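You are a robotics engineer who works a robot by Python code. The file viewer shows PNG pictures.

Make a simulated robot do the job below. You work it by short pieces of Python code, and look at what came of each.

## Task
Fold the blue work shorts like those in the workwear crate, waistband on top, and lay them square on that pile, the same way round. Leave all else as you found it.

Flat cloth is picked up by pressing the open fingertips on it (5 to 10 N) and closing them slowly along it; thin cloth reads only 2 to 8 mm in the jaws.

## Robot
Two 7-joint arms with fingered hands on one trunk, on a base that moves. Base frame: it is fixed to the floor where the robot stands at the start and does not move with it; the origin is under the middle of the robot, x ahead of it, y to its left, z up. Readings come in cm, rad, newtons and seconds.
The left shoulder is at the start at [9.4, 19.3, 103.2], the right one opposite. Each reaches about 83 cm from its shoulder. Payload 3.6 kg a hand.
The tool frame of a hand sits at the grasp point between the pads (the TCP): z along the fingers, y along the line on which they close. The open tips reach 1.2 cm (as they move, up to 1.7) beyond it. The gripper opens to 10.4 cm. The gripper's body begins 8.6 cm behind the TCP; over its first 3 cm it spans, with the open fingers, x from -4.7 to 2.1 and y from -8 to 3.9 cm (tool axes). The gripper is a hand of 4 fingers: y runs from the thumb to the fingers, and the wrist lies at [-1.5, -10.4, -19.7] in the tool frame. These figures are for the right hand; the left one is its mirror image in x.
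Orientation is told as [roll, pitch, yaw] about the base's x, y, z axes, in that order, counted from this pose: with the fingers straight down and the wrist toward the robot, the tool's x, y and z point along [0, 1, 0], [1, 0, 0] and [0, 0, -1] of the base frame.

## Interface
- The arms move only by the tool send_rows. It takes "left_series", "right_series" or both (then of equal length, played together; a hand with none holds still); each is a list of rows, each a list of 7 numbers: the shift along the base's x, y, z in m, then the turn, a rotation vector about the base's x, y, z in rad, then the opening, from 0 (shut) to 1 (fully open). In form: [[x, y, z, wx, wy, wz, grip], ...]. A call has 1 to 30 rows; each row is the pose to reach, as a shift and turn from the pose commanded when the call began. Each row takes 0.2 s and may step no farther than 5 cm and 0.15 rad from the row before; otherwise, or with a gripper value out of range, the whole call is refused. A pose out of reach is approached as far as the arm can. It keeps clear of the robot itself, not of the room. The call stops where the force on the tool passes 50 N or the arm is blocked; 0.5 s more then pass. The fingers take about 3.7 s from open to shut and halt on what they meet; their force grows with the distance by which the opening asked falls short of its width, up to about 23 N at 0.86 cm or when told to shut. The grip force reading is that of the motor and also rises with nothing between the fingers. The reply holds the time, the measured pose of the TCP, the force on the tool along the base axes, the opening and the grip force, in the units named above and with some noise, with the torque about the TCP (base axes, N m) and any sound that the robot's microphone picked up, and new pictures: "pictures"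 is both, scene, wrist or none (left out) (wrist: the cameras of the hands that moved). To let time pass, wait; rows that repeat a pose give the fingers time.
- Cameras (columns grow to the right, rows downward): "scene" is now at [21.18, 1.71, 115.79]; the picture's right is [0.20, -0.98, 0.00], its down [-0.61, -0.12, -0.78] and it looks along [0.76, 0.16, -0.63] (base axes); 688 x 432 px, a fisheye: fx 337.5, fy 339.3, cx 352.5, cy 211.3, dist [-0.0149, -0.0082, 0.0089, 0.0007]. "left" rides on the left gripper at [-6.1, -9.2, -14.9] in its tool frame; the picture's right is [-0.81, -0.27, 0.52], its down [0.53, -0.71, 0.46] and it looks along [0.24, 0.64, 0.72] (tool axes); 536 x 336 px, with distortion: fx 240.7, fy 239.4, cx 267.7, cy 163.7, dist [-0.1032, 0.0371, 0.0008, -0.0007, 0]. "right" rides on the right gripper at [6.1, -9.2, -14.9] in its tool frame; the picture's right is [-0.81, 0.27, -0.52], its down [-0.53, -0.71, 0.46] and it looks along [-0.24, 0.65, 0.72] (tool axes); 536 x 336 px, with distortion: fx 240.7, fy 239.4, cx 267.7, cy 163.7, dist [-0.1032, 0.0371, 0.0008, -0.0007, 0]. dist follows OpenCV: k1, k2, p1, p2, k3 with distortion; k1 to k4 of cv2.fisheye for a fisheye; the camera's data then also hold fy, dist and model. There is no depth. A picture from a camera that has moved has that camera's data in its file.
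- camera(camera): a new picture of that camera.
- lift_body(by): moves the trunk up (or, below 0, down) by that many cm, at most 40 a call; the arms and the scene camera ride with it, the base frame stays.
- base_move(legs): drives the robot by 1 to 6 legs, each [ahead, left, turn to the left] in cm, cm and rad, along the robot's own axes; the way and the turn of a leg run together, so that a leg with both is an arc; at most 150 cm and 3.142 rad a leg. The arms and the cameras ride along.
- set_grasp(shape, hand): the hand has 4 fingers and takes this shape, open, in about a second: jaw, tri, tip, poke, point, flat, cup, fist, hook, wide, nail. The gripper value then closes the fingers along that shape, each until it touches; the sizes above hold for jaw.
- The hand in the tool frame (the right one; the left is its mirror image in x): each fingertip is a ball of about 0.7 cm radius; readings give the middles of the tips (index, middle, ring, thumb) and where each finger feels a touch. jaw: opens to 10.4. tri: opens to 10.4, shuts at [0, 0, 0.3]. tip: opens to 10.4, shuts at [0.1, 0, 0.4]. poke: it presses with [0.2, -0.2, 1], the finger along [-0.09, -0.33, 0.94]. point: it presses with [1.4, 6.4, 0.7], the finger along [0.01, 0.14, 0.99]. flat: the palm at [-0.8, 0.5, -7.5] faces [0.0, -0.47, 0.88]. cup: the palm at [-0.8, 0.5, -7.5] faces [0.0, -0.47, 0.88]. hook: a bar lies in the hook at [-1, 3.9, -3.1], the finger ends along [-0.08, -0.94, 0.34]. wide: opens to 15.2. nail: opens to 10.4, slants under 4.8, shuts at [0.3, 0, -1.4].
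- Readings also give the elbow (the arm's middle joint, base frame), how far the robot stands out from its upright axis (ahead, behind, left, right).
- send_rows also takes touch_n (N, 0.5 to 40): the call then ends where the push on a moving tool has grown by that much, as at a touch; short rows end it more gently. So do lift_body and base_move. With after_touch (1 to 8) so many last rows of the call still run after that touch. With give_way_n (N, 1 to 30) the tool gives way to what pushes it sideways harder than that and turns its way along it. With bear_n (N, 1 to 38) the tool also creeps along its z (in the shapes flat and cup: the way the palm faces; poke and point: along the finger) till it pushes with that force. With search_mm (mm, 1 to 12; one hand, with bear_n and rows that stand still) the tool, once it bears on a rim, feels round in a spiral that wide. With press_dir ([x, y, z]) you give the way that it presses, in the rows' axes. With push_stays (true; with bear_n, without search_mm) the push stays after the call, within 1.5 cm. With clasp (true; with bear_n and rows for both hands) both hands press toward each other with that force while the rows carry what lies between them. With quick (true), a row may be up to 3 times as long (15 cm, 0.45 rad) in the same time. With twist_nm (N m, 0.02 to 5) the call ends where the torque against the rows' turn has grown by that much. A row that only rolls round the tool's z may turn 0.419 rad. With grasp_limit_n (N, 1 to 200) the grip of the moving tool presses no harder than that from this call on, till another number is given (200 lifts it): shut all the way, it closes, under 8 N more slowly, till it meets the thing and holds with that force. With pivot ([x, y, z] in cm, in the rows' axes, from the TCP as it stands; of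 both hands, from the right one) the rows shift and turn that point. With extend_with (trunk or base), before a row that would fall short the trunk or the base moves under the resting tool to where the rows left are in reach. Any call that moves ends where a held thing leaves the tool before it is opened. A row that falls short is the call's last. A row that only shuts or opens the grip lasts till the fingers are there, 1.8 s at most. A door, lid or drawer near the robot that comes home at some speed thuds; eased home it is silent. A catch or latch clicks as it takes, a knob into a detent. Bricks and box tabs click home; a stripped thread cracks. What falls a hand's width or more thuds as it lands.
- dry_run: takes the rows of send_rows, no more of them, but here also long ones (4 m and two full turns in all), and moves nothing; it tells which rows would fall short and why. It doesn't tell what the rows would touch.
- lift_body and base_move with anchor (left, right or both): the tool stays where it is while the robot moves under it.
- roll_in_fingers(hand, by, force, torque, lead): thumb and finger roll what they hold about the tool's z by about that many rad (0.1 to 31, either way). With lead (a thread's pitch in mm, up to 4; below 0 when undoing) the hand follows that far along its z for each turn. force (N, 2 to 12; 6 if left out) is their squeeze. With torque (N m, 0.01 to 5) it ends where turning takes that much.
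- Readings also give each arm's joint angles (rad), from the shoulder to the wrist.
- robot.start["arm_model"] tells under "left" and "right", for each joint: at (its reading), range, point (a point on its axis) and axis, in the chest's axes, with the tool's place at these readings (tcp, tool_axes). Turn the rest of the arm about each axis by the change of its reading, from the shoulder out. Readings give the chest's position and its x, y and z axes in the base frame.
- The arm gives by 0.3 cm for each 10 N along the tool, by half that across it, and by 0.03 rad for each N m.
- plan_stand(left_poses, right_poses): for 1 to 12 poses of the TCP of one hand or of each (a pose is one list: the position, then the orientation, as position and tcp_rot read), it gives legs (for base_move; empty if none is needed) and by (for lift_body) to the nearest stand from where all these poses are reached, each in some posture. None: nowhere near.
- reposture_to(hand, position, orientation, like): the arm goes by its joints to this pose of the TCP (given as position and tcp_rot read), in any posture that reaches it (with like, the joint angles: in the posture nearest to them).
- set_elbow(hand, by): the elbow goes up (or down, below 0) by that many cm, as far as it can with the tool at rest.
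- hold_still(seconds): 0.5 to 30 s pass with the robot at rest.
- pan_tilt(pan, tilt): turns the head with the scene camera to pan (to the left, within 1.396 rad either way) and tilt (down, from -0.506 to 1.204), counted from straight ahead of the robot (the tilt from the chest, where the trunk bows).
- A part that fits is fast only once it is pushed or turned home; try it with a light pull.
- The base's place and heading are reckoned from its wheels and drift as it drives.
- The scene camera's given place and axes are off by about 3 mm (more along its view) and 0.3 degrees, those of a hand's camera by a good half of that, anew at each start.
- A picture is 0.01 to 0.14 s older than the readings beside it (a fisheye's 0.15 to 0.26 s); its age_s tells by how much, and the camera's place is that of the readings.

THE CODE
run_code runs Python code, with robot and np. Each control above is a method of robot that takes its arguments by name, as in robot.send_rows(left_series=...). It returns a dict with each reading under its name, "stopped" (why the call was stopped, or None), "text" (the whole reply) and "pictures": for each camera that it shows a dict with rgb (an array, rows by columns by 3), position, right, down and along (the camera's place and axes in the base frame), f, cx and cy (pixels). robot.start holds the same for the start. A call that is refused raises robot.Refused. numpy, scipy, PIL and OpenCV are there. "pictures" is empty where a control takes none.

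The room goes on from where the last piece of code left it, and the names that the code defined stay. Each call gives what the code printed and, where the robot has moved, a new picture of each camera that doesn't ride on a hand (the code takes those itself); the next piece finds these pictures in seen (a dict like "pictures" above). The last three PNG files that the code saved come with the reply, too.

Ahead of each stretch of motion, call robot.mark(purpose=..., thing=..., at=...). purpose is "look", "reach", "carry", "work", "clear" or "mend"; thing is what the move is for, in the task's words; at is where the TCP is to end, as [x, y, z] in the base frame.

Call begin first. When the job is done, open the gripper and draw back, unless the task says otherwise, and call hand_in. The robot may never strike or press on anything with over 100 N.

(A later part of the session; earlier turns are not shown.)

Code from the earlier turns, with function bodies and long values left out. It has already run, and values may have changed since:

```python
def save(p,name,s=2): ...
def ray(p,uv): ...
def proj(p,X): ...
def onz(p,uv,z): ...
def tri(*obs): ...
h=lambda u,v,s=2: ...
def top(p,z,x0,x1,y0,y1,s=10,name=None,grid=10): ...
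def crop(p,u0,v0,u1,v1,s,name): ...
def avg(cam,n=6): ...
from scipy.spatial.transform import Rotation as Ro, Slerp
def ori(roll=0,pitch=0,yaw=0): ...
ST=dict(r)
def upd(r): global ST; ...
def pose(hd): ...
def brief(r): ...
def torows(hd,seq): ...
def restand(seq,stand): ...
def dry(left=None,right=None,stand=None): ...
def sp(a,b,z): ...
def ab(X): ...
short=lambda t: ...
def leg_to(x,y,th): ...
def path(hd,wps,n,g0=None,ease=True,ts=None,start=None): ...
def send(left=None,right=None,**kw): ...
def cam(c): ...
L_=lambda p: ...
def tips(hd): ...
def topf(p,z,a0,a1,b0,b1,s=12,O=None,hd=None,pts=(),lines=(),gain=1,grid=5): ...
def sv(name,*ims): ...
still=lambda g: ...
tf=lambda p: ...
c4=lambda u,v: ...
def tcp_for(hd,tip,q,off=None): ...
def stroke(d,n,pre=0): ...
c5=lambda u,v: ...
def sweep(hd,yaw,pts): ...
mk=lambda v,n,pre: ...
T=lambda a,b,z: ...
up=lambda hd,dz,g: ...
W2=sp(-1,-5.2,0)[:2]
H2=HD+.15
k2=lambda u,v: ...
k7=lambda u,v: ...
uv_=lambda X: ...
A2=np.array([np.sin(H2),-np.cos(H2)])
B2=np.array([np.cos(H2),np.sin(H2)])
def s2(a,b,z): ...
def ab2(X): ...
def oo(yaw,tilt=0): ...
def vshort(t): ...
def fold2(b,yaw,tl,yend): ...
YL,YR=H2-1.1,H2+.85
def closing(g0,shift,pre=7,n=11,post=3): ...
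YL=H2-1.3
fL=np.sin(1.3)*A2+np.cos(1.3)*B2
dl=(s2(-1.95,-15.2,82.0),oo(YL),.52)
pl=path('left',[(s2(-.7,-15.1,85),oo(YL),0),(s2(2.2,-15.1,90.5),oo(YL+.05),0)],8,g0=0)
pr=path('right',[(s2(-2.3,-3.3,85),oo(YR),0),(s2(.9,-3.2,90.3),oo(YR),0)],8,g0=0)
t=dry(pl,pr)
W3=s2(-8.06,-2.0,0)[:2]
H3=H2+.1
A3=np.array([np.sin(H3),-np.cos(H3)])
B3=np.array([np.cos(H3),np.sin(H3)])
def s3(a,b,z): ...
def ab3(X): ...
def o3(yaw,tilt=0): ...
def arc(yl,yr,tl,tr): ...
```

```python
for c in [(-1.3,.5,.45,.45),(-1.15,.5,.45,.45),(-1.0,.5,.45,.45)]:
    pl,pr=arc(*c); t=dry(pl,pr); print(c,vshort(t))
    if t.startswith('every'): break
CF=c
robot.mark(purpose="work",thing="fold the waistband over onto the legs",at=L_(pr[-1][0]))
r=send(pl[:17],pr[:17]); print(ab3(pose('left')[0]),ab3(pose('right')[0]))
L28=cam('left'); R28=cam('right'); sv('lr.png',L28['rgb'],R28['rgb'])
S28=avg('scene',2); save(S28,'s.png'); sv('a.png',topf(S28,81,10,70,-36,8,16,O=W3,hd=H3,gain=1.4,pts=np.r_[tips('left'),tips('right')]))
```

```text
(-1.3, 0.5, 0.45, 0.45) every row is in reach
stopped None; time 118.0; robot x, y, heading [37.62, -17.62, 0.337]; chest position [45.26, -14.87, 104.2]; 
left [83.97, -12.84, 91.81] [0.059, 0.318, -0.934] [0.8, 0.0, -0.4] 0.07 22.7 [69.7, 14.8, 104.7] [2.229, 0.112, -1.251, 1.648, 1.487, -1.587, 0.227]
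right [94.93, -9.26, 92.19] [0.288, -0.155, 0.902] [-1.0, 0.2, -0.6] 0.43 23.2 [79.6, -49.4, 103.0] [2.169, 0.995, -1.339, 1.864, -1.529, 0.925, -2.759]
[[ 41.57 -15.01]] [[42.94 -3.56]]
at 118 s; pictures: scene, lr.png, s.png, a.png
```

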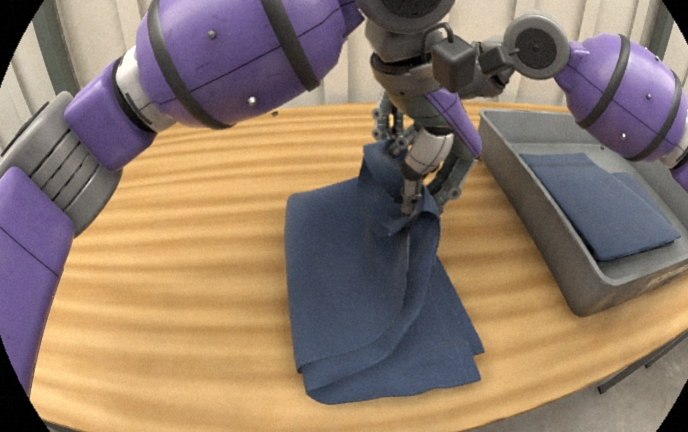

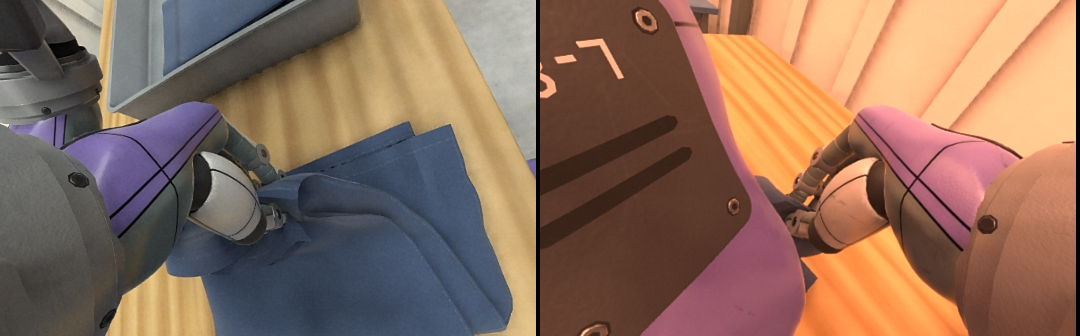

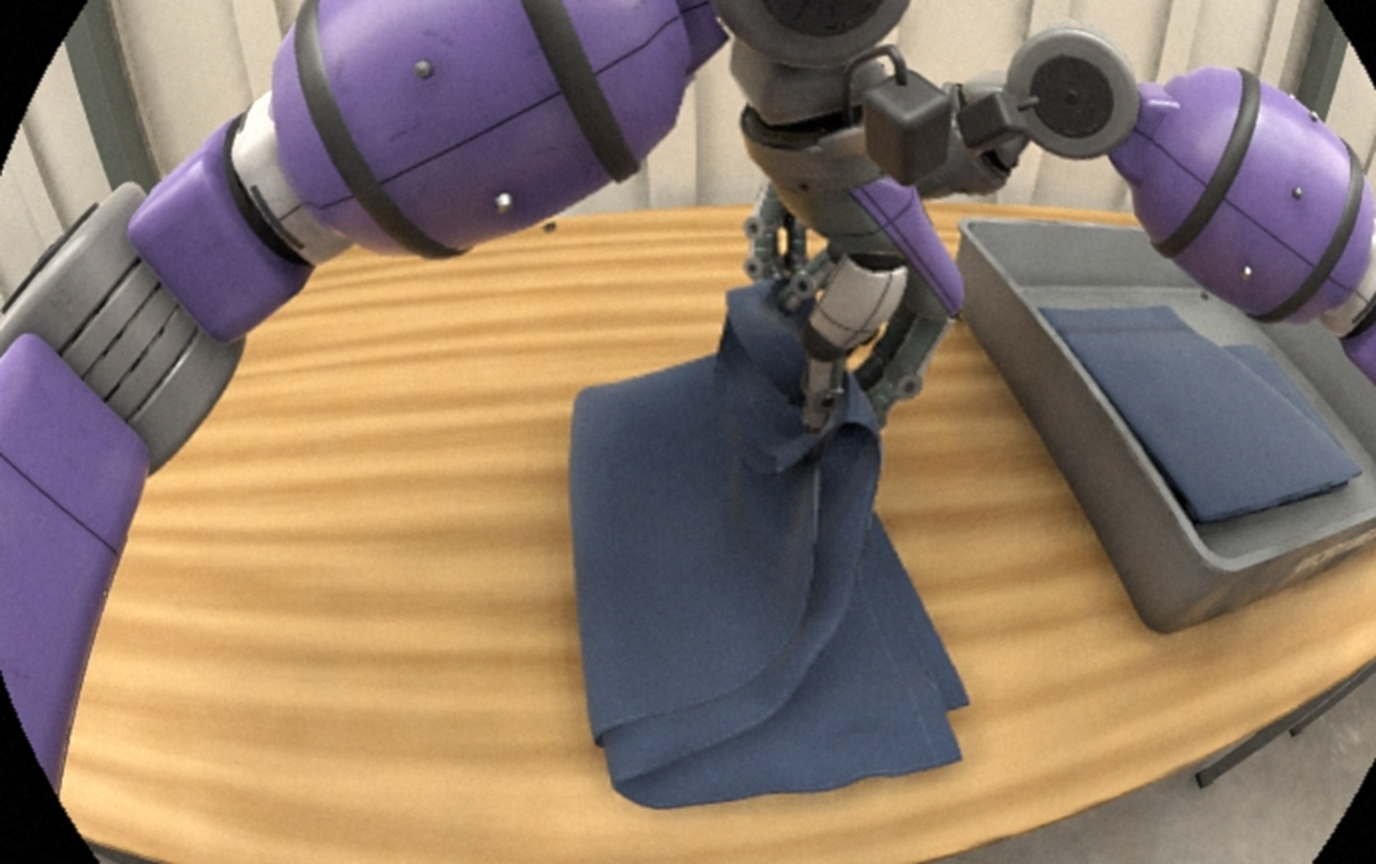

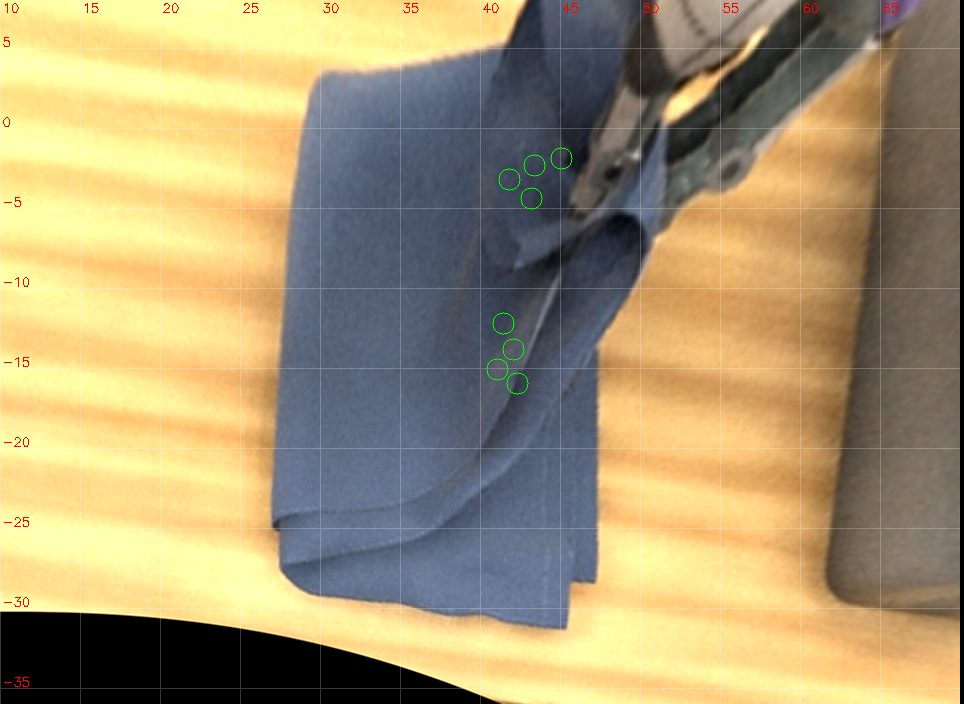

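```python
el=(s3(47.8,-15.2,83.8),o3(H2-1.3,.45),0); er=(s3(49.2,-3.7,83.8),o3(H2+.47,.45),0)
pl=path('left',[el],8,g0=0); pr=path('right',[er],8,g0=0)
t=dry(pl,pr); print(vshort(t))
if t.startswith('every'):
    robot.mark(purpose="work",thing="lay the waistband down on the legs",at=L_(er[0]))
    r=send(pl,pr); print(ab3(pose('left')[0]),ab3(pose('right')[0]))
    L29=cam('left'); R29=cam('right'); save(L29,'l.png')
    S29=avg('scene',2); crop(S29,260,130,560,420,3,'s.png'); sv('a.png',topf(S29,81.5,15,70,-36,10,16,O=W3,hd=H3,gain=1.4,pts=np.r_[tips('left'),tips('right')]))
```

```text
every row is in reach
stopped None; time 120.0; robot x, y, heading [37.62, -17.62, 0.337]; chest position [45.26, -14.94, 104.29]; 
left [86.47, -18.61, 83.78] [0.082, 0.445, -0.949] [0.7, 0.2, 0.4] 0.07 23.5 [71.5, 7.2, 104.7] [2.253, -0.136, -1.529, 1.353, 1.504, -1.431, 0.166]
right [97.49, -15.04, 83.8] [0.431, -0.159, 0.771] [-1.0, 0.5, 0.2] 0.4 22.9 [76.4, -53.3, 99.5] [1.929, 1.147, -1.344, 1.801, -1.403, 0.705, -2.951]
[[ 47.85 -15.17]] [[49.26 -3.68]]
at 120 s; pictures: scene, l.png, s.png, a.png
```

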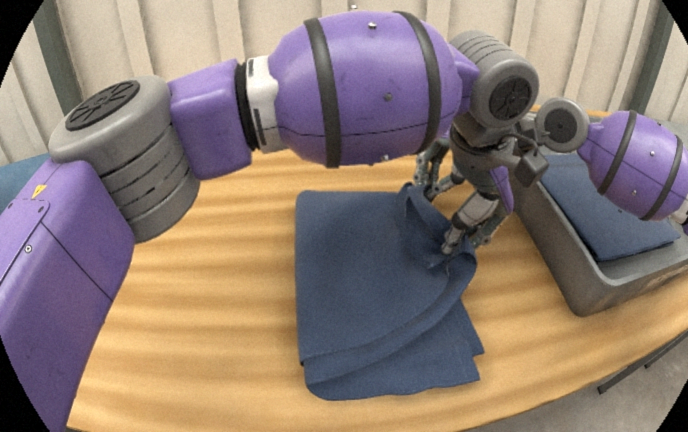

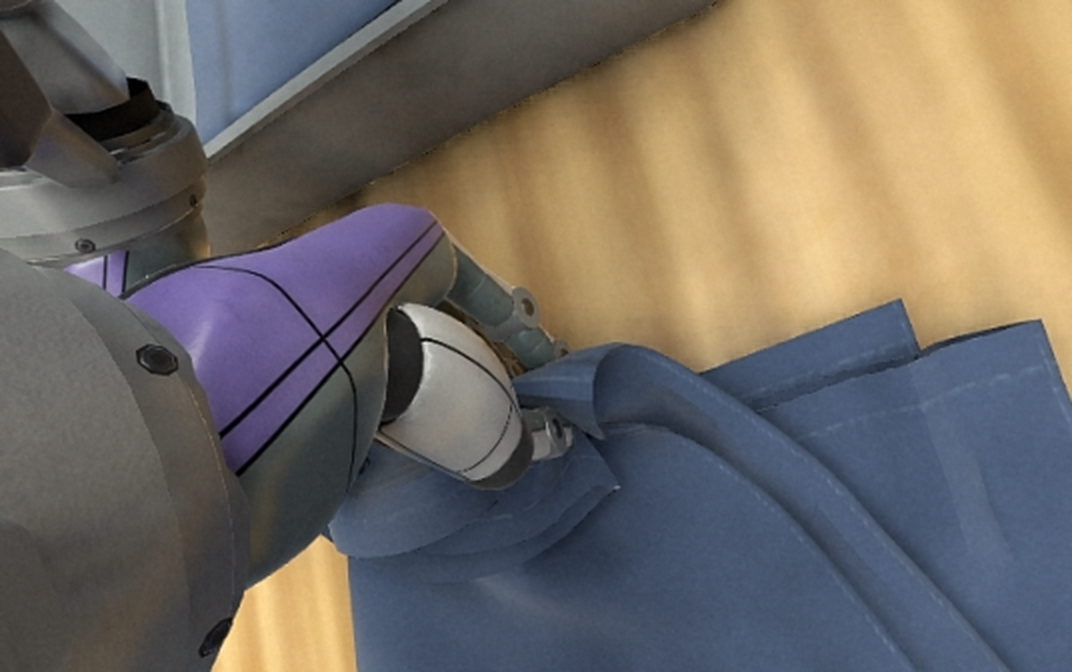

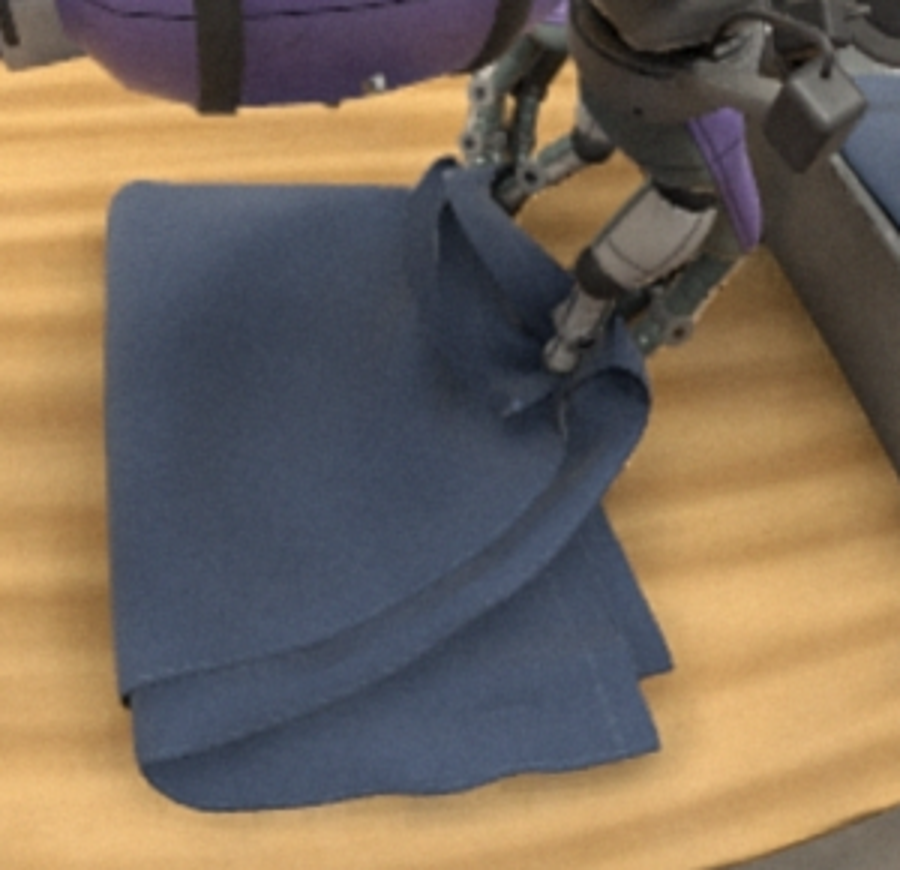

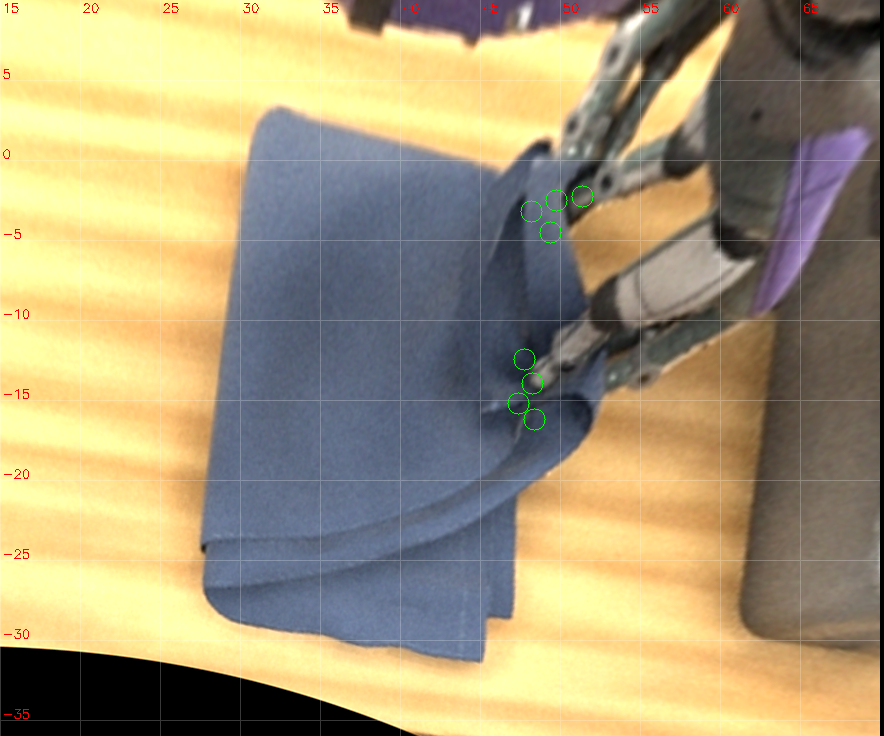

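```python
tp=np.r_[tips('left'),tips('right')]
sv('a.png',topf(L28,81.5,20,62,-34,10,14,O=W3,hd=H3,gain=1.4),topf(L29,81.5,20,62,-34,10,14,O=W3,hd=H3,gain=1.4,pts=tp))
sv('b.png',topf(S28,84,20,62,-34,10,14,O=W3,hd=H3,gain=1.7),topf(S29,84,20,62,-34,10,14,O=W3,hd=H3,gain=1.7,pts=tp))
save(R29,'r.png')
print(ab3(S29['position']),S29['position'])
```

```text
[[ 29.66 -38.03]] [ 58.08 -11.74 115.06]
at 120 s; pictures: a.png, b.png, r.png
```

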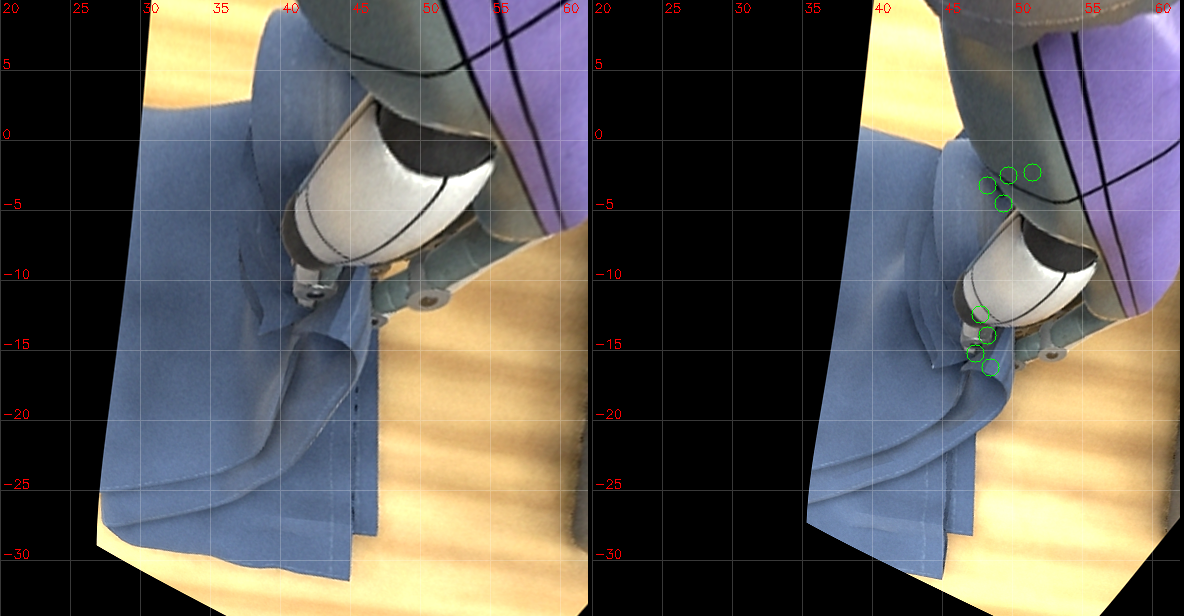

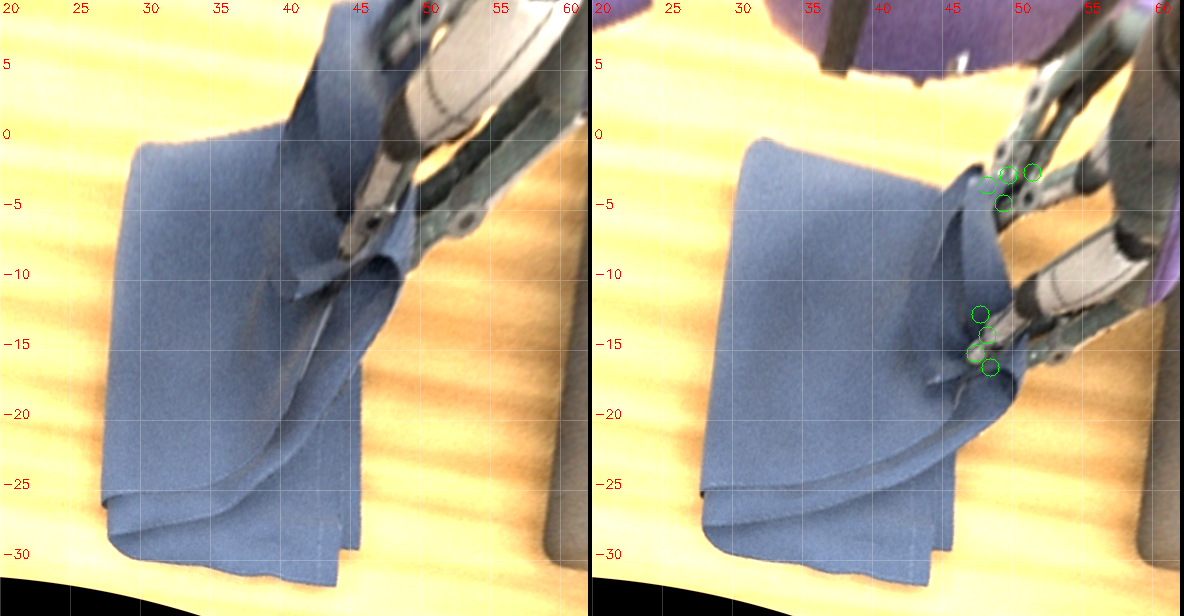

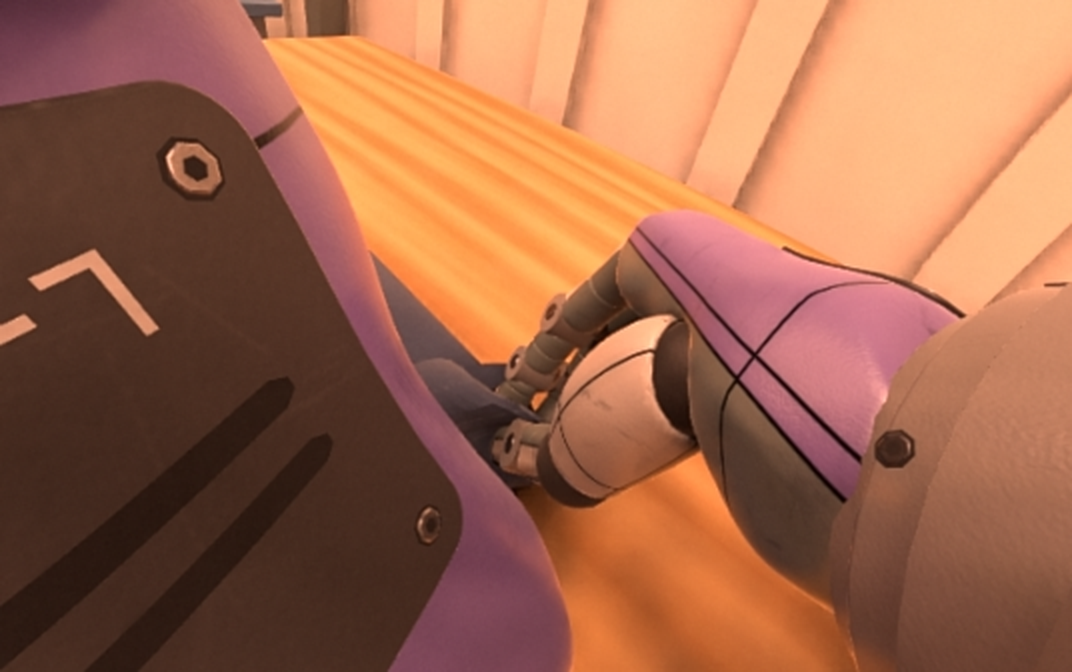

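```python
robot.mark(purpose="clear",thing="let go of the waistband",at=L_(s3(50,-2,93)))
pL,qL=pose('left'); pR,qR=pose('right')
hold=lambda p,q:[(p,q,g) for g in [.12,.25,.35,.4,.4]]
wl=[(s3(48.8,-15.6,87.5),o3(H2-1.3,.4),.45),(s3(43,-17,92),o3(H2-1.3,.15),.7)]
wr=[(s3(50.2,-3.3,87.7),o3(H2+.47,.4),.45),(s3(50.5,0,94),o3(H2+.4,.2),.7)]
pl=hold(pL,qL)+path('left',wl,9,g0=.4); pr=hold(pR,qR)+path('right',wr,9,g0=.4)
t=dry(pl,pr); print(vshort(t))
if t.startswith('every'):
    r=send(pl,pr)
    L30=cam('left'); R30=cam('right'); sv('lr.png',L30['rgb'],R30['rgb'])
    S30=avg('scene',3); crop(S30,260,130,560,420,3,'s.png'); sv('a.png',topf(S30,81.5,20,66,-34,10,16,O=W3,hd=H3,gain=1.5),topf(L30,81.5,20,66,-34,10,16,O=W3,hd=H3,gain=1.4))
```

```text
every row is in reach
stopped None; time 125.3; robot x, y, heading [37.62, -17.62, 0.337]; chest position [45.24, -14.93, 104.35]; 
left [82.73, -14.92, 92.03] [0.033, 0.15, -0.967] [0.7, -0.2, 0.0] 7.42 0.2 [67.9, 17.9, 108.3] [2.356, 0.225, -1.415, 1.801, 1.587, -1.251, 0.298]
right [101.37, -14.63, 94.0] [0.194, -0.056, 0.731] [-0.1, -0.3, 0.0] 7.31 0.1 [79.9, -48.7, 104.6] [2.239, 0.97, -1.323, 1.67, -1.583, 1.121, -2.761]
at 125 s; pictures: scene, lr.png, s.png, a.png
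```

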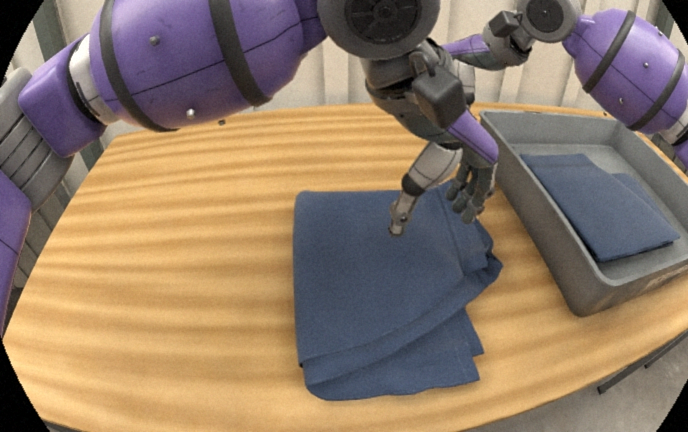

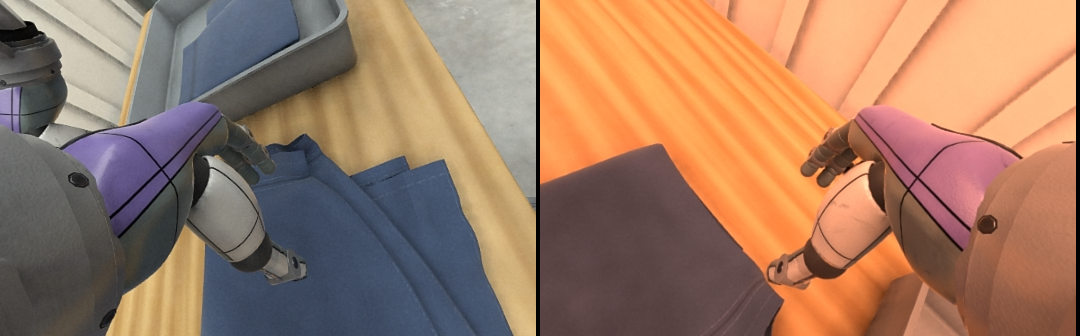

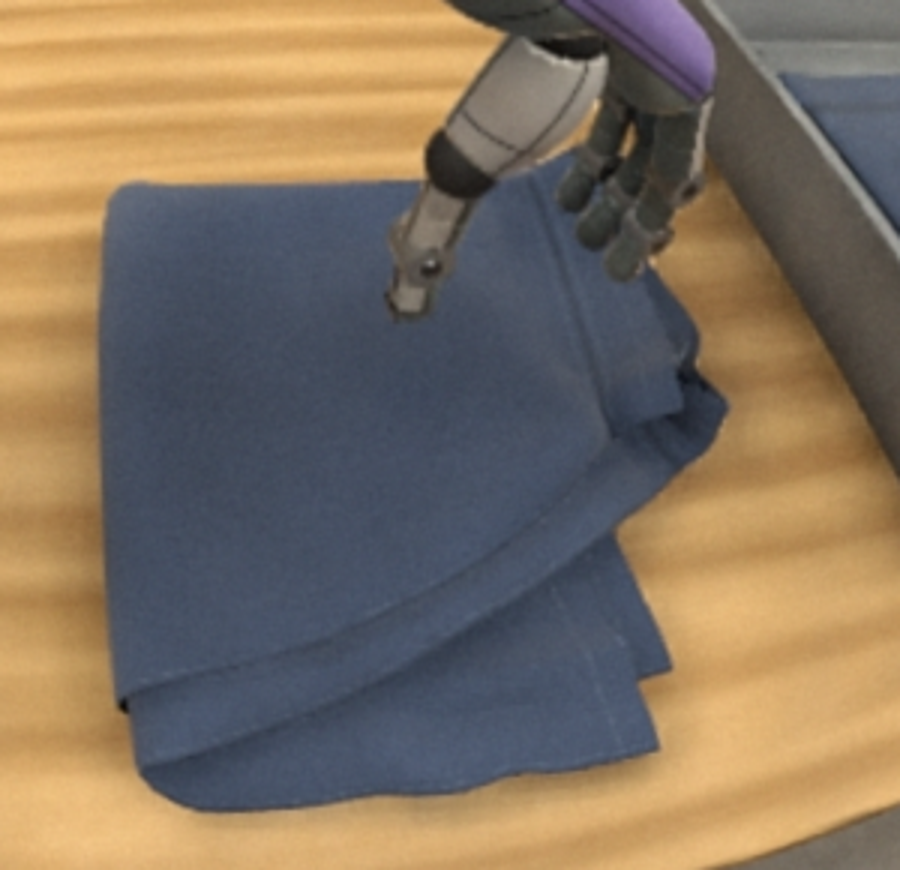

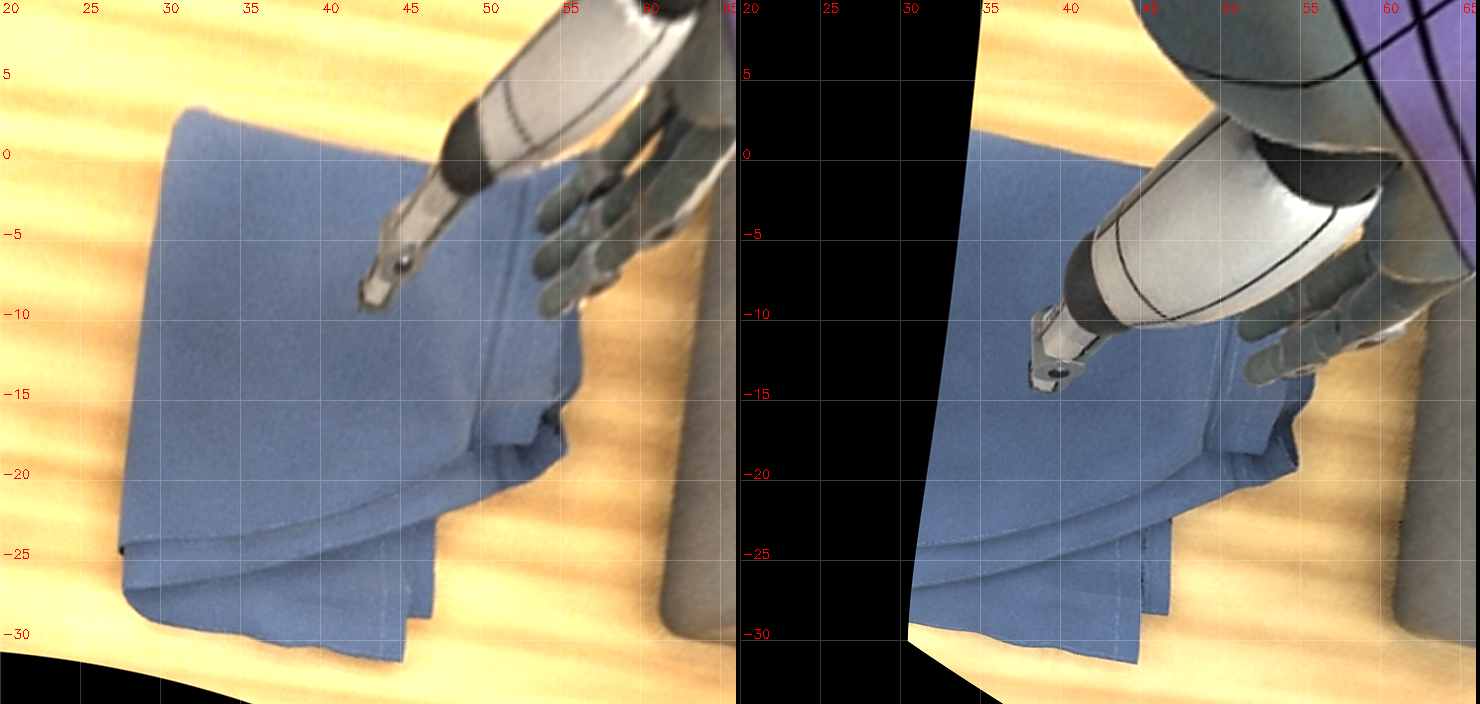

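```python
k30=lambda u,v:(260+(u+.5)/3-.5,130+(v+.5)/3-.5)
X,e=tri((S30,k30(122,184)),(R30,(660-540,145))); print('far corner',X,ab3(X),e)
W4=s3(30.6,0.2,0)[:2]; H4=H3-.124
A4=np.array([np.sin(H4),-np.cos(H4)]); B4=np.array([np.cos(H4),np.sin(H4)])
def s4(a,b,z): return np.r_[W4+a*A4+b*B4,z]
def ab4(X): X=np.atleast_2d(X)[:,:2]-W4; return np.c_[X@A4,X@B4]
def o4(yaw,tilt=0): return Ro.from_rotvec(np.r_[B4,0]*tilt)*ori(0,0,H4+yaw)
print(ab4(pose('left')[0]),ab4(pose('right')[0]),ab4(ST['robot x, y, heading'][:2]))
sv('a.png',topf(S30,82,-6,34,-36,6,16,O=W4,hd=H4,gain=1.5),topf(R30,83,-6,34,-36,6,16,O=W4,hd=H4,gain=1.5))
def pick(yl,yr,bl=-4,br=-22):
    f=lambda b,y:[(s4(1.6,b,88),o4(y,-.08),.5),(s4(1.6,b,82),o4(y,-.08),.5),(s4(4,b,82),o4(y,-.08),0),(s4(6,b,90),o4(y),0),(s4(10,b,97),o4(y),0)]
    return f(bl,yl),f(br,yr)
for yl,yr in [(-1.72,-1.42),(-1.72,-1.3),(-1.57,-1.3),(-1.65,-1.15)]:
    print(yl,yr,vshort(dry(*pick(yl,yr))))
```

```text
far corner [94.49  2.98 83.16] [[31.65  1.19]] [array([0.4, 0.4]), array([ 0. , -0.7])]
[[ 14.36 -15.55]] [[19.79  2.28]] [[  3.13 -59.33]]
-1.72 -1.42 every row is in reach
-1.72 -1.3 every row is in reach
-1.57 -1.3 every row is in reach
-1.65 -1.15 every row is in reach
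at 125 s; pictures: scene, a.png
```

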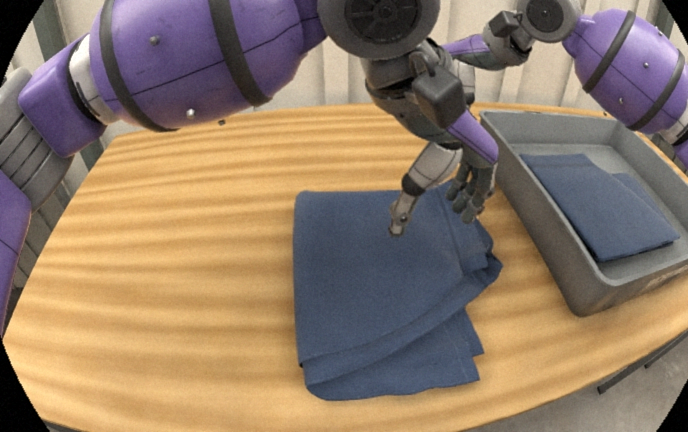

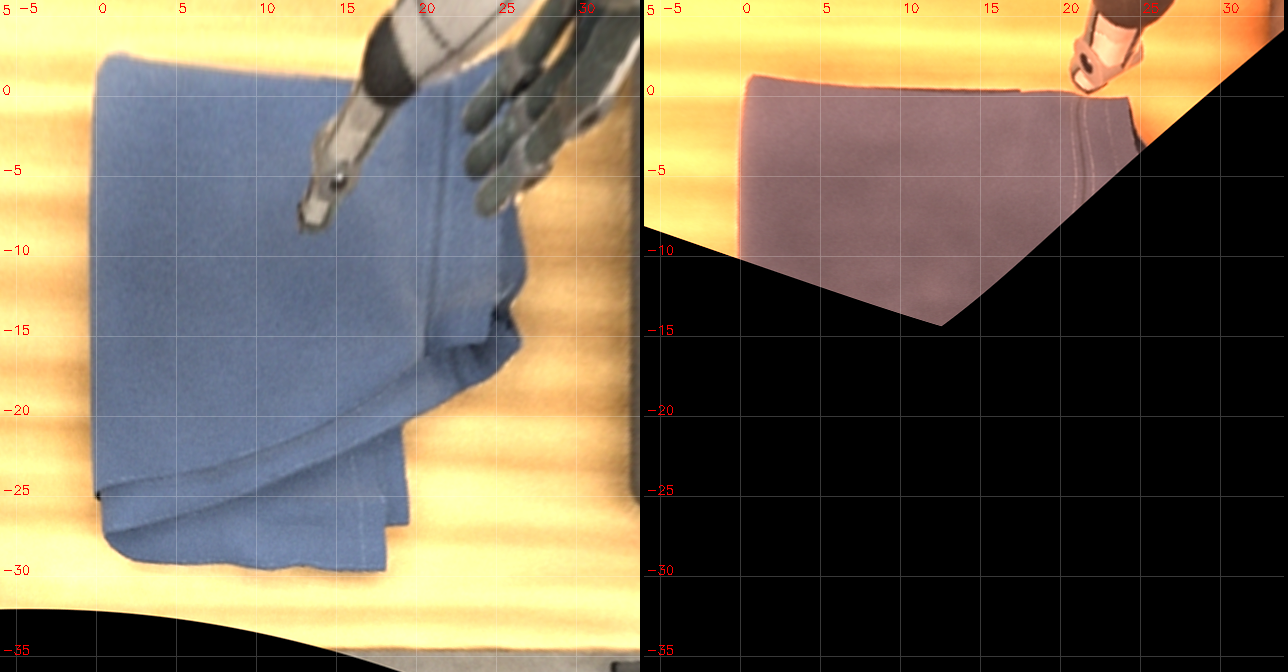

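```python
YL,YR=-1.68,-1.38
hl=(s4(1.55,-3.7,87.5),o4(YL,-.08),.5); hr=(s4(1.55,-21.7,87.5),o4(YR,-.08),.5)
pl=path('left',[(s4(4,-8,91.5),o4(-1.55),.55),(s4(1.6,-4,89),o4(YL,-.06),.5),hl],22,g0=.7,ts=[0,.35,.7,1])
pr=path('right',[(s4(22,-9,94),o4(-.2,.1),.6),(s4(13,-20,92),o4(-.9,0),.5),hr],22,g0=.7,ts=[0,.33,.68,1])
t=dry(pl,pr); print(vshort(t))
if t.startswith('every'):
    robot.mark(purpose="reach",thing="folded edge of the shorts",at=L_(s4(1.55,-21.7,81.7)))
    r=send(pl,pr)
    L31=cam('left'); R31=cam('right'); sv('lr.png',L31['rgb'],R31['rgb']); tp=np.r_[tips('left'),tips('right')]
    sv('a.png',topf(L31,81.5,-8,32,-34,6,16,O=W4,hd=H4,gain=1.4,pts=tp),topf(R31,81.5,-8,32,-34,6,16,O=W4,hd=H4,gain=1.5,pts=tp))
    print(ab4(tp),tp[:,2])
```

```text
every row is in reach
stopped None; time 130.1; robot x, y, heading [37.62, -17.62, 0.337]; chest position [45.28, -14.91, 104.26]; 
left [90.13, 0.84, 87.48] [0.007, -0.079, -1.368] [0.1, -0.1, 0.0] 5.18 0.1 [63.5, 24.8, 99.9] [2.061, 0.485, -1.232, 1.403, 1.923, -1.311, -0.838]
right [72.93, -4.62, 87.47] [-0.021, -0.084, -1.07] [0.0, 0.0, 0.1] 5.18 0.1 [78.9, -19.1, 114.9] [2.618, -0.042, -1.798, 1.874, -1.157, 1.958, 0.072]
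[[  4.9   -4.63]
 [  5.02  -2.99]
 [  5.29  -1.25]
 [ -1.69  -3.29]
 [  4.68 -20.55]
 [  5.08 -22.18]
 [  5.45 -23.75]
 [ -1.69 -22.35]] [87.34 87.36 87.84 86.83 87.32 87.3  87.76 86.88]
at 130 s; pictures: scene, lr.png, a.png
```

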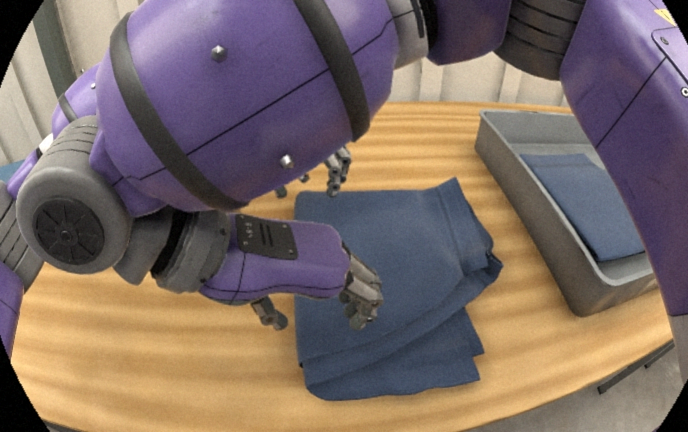

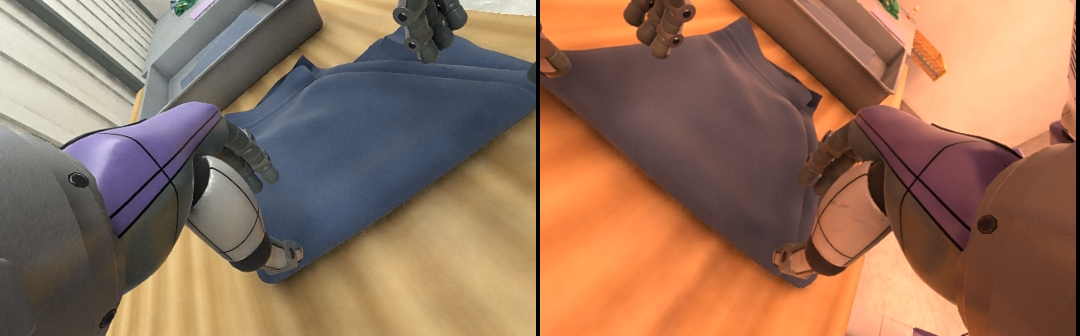

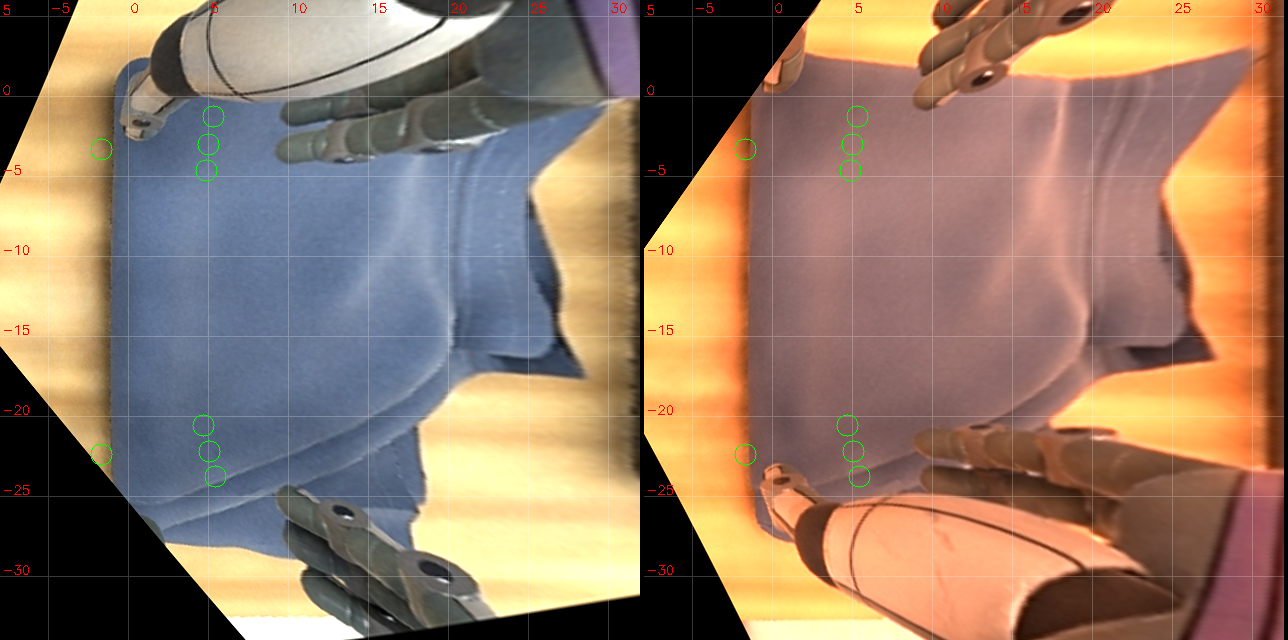

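```python
dl=(s4(.7,-3.7,82.6),o4(YL,-.08),.5); dr=(s4(.7,-21.7,82.6),o4(YR,-.08),.5)
pl=path('left',[dl],5,g0=.5); pr=path('right',[dr],5,g0=.5)
t=dry(pl+[(s4(3,-3.9,81.5),dl[1],0)],pr+[(s4(3,-21.3,81.5),dr[1],0)]); print(vshort(t))
if t.startswith('every'):
    r=send(pl,pr)
    r=upd(robot.send_rows(left_series=[still(.5)]*6,right_series=[still(.5)]*6,bear_n=9)); brief(r)
    tp=np.r_[tips('left'),tips('right')]; print(ab4(tp),tp[:,2])
    L32=cam('left'); R32=cam('right'); save(L32,'l.png'); save(R32,'r.png')
```

```text
every row is in reach
stopped None; time 131.5; robot x, y, heading [37.62, -17.62, 0.337]; chest position [45.27, -14.91, 104.25]; 
left [89.86, 1.75, 82.59] [0.005, -0.079, -1.368] [0.3, 0.0, 0.0] 5.18 0.0 [62.5, 25.2, 97.4] [1.972, 0.513, -1.251, 1.414, 1.888, -1.257, -0.902]
right [72.72, -3.73, 82.61] [-0.017, -0.073, -1.07] [0.1, -0.1, 0.1] 5.18 0.1 [80.2, -17.9, 109.3] [2.428, -0.066, -1.796, 1.852, -1.304, 1.993, 0.136]
stopped None; time 133.2; robot x, y, heading [37.62, -17.62, 0.337]; chest position [45.18, -14.9, 104.26]; 
left [89.85, 1.67, 81.57] [0.011, -0.089, -1.368] [0.1, 2.1, 7.3] 5.18 0.1 [62.4, 25.2, 96.7] [1.948, 0.513, -1.25, 1.412, 1.88, -1.239, -0.92]
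right [72.73, -3.85, 81.62] [-0.016, -0.08, -1.068] [-1.1, 1.2, 7.8] 5.11 0.0 [80.2, -17.7, 108.7] [2.41, -0.07, -1.817, 1.85, -1.323, 1.984, 0.141]
[[  3.89  -4.6 ]
 [  4.12  -2.97]
 [  4.41  -1.26]
 [ -2.51  -3.3 ]
 [  3.81 -20.44]
 [  4.25 -22.15]
 [  4.66 -23.69]
 [ -2.49 -22.31]] [81.42 81.67 81.97 81.01 81.53 81.56 81.88 81.04]
at 133 s; pictures: scene, l.png, r.png
```

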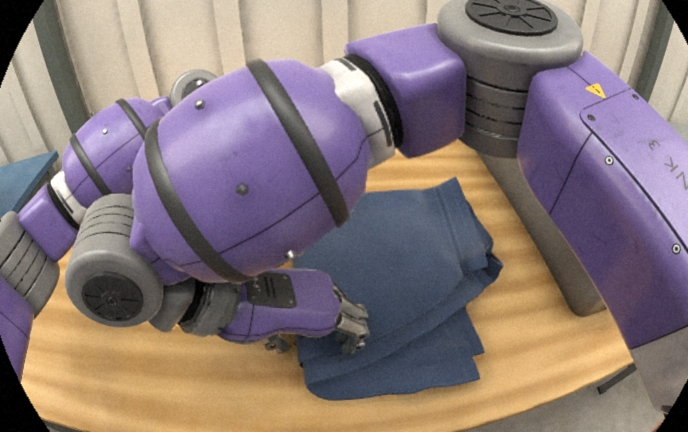

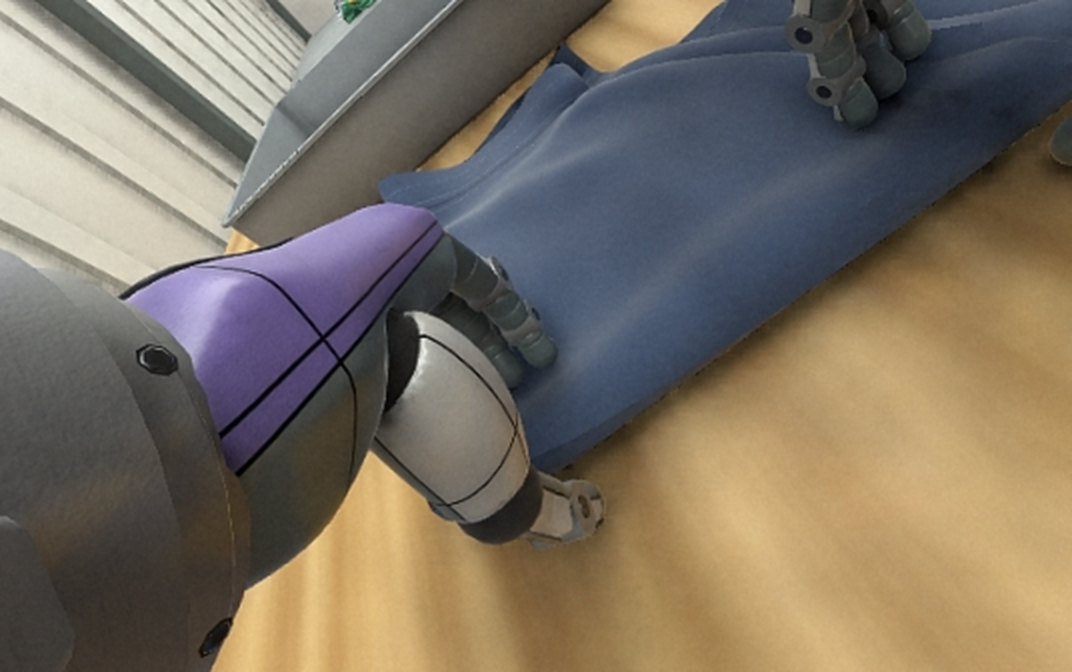

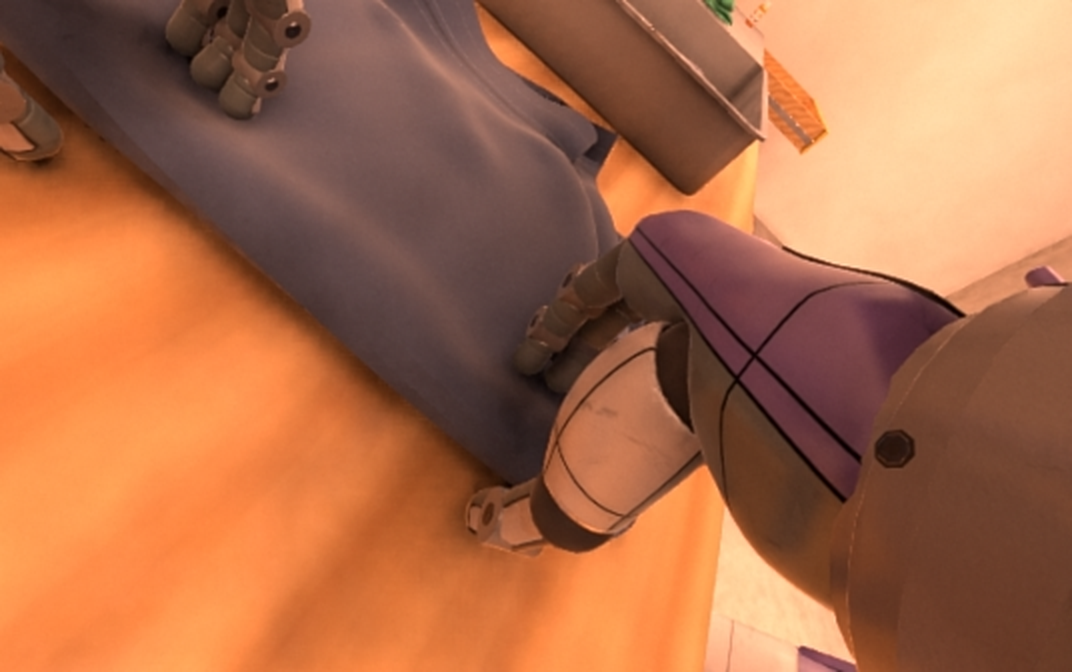

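```python
fL=.994*A4-.109*B4; fR=.982*A4+.19*B4
r=upd(robot.send_rows(left_series=closing(.5,2.2*fL,pre=0,n=14),right_series=closing(.5,2.2*fR,pre=0,n=14),bear_n=9)); brief(r)
tp=np.r_[tips('left'),tips('right')]; print(ab4(tp),tp[:,2]); print(ab4(pose('left')[0]),ab4(pose('right')[0]))
L33=cam('left'); R33=cam('right'); save(L33,'l.png'); save(R33,'r.png')
```

```text
stopped None; time 137.1; robot x, y, heading [37.62, -17.62, 0.337]; chest position [45.18, -14.9, 104.26]; 
left [90.29, -0.48, 81.78] [0.011, -0.084, -1.368] [0.7, 3.2, 9.1] 0.86 22.8 [63.4, 24.1, 96.7] [1.955, 0.466, -1.255, 1.41, 1.852, -1.227, -0.873]
right [73.74, -5.71, 81.77] [-0.014, -0.073, -1.07] [-1.3, 2.7, 8.1] 1.12 22.3 [81.2, -19.8, 109.0] [2.419, 0.002, -1.822, 1.918, -1.337, 1.976, 0.138]
[[  4.02  -4.84]
 [  4.22  -2.97]
 [  4.04  -1.28]
 [  2.16  -4.03]
 [  4.14 -20.44]
 [  4.27 -22.13]
 [  4.26 -23.82]
 [  2.23 -21.06]] [81.55 81.55 81.92 81.52 81.49 81.51 81.74 81.78]
[[ 2.93 -3.94]] [[  2.84 -21.29]]
at 137 s; pictures: scene, l.png, r.png
```

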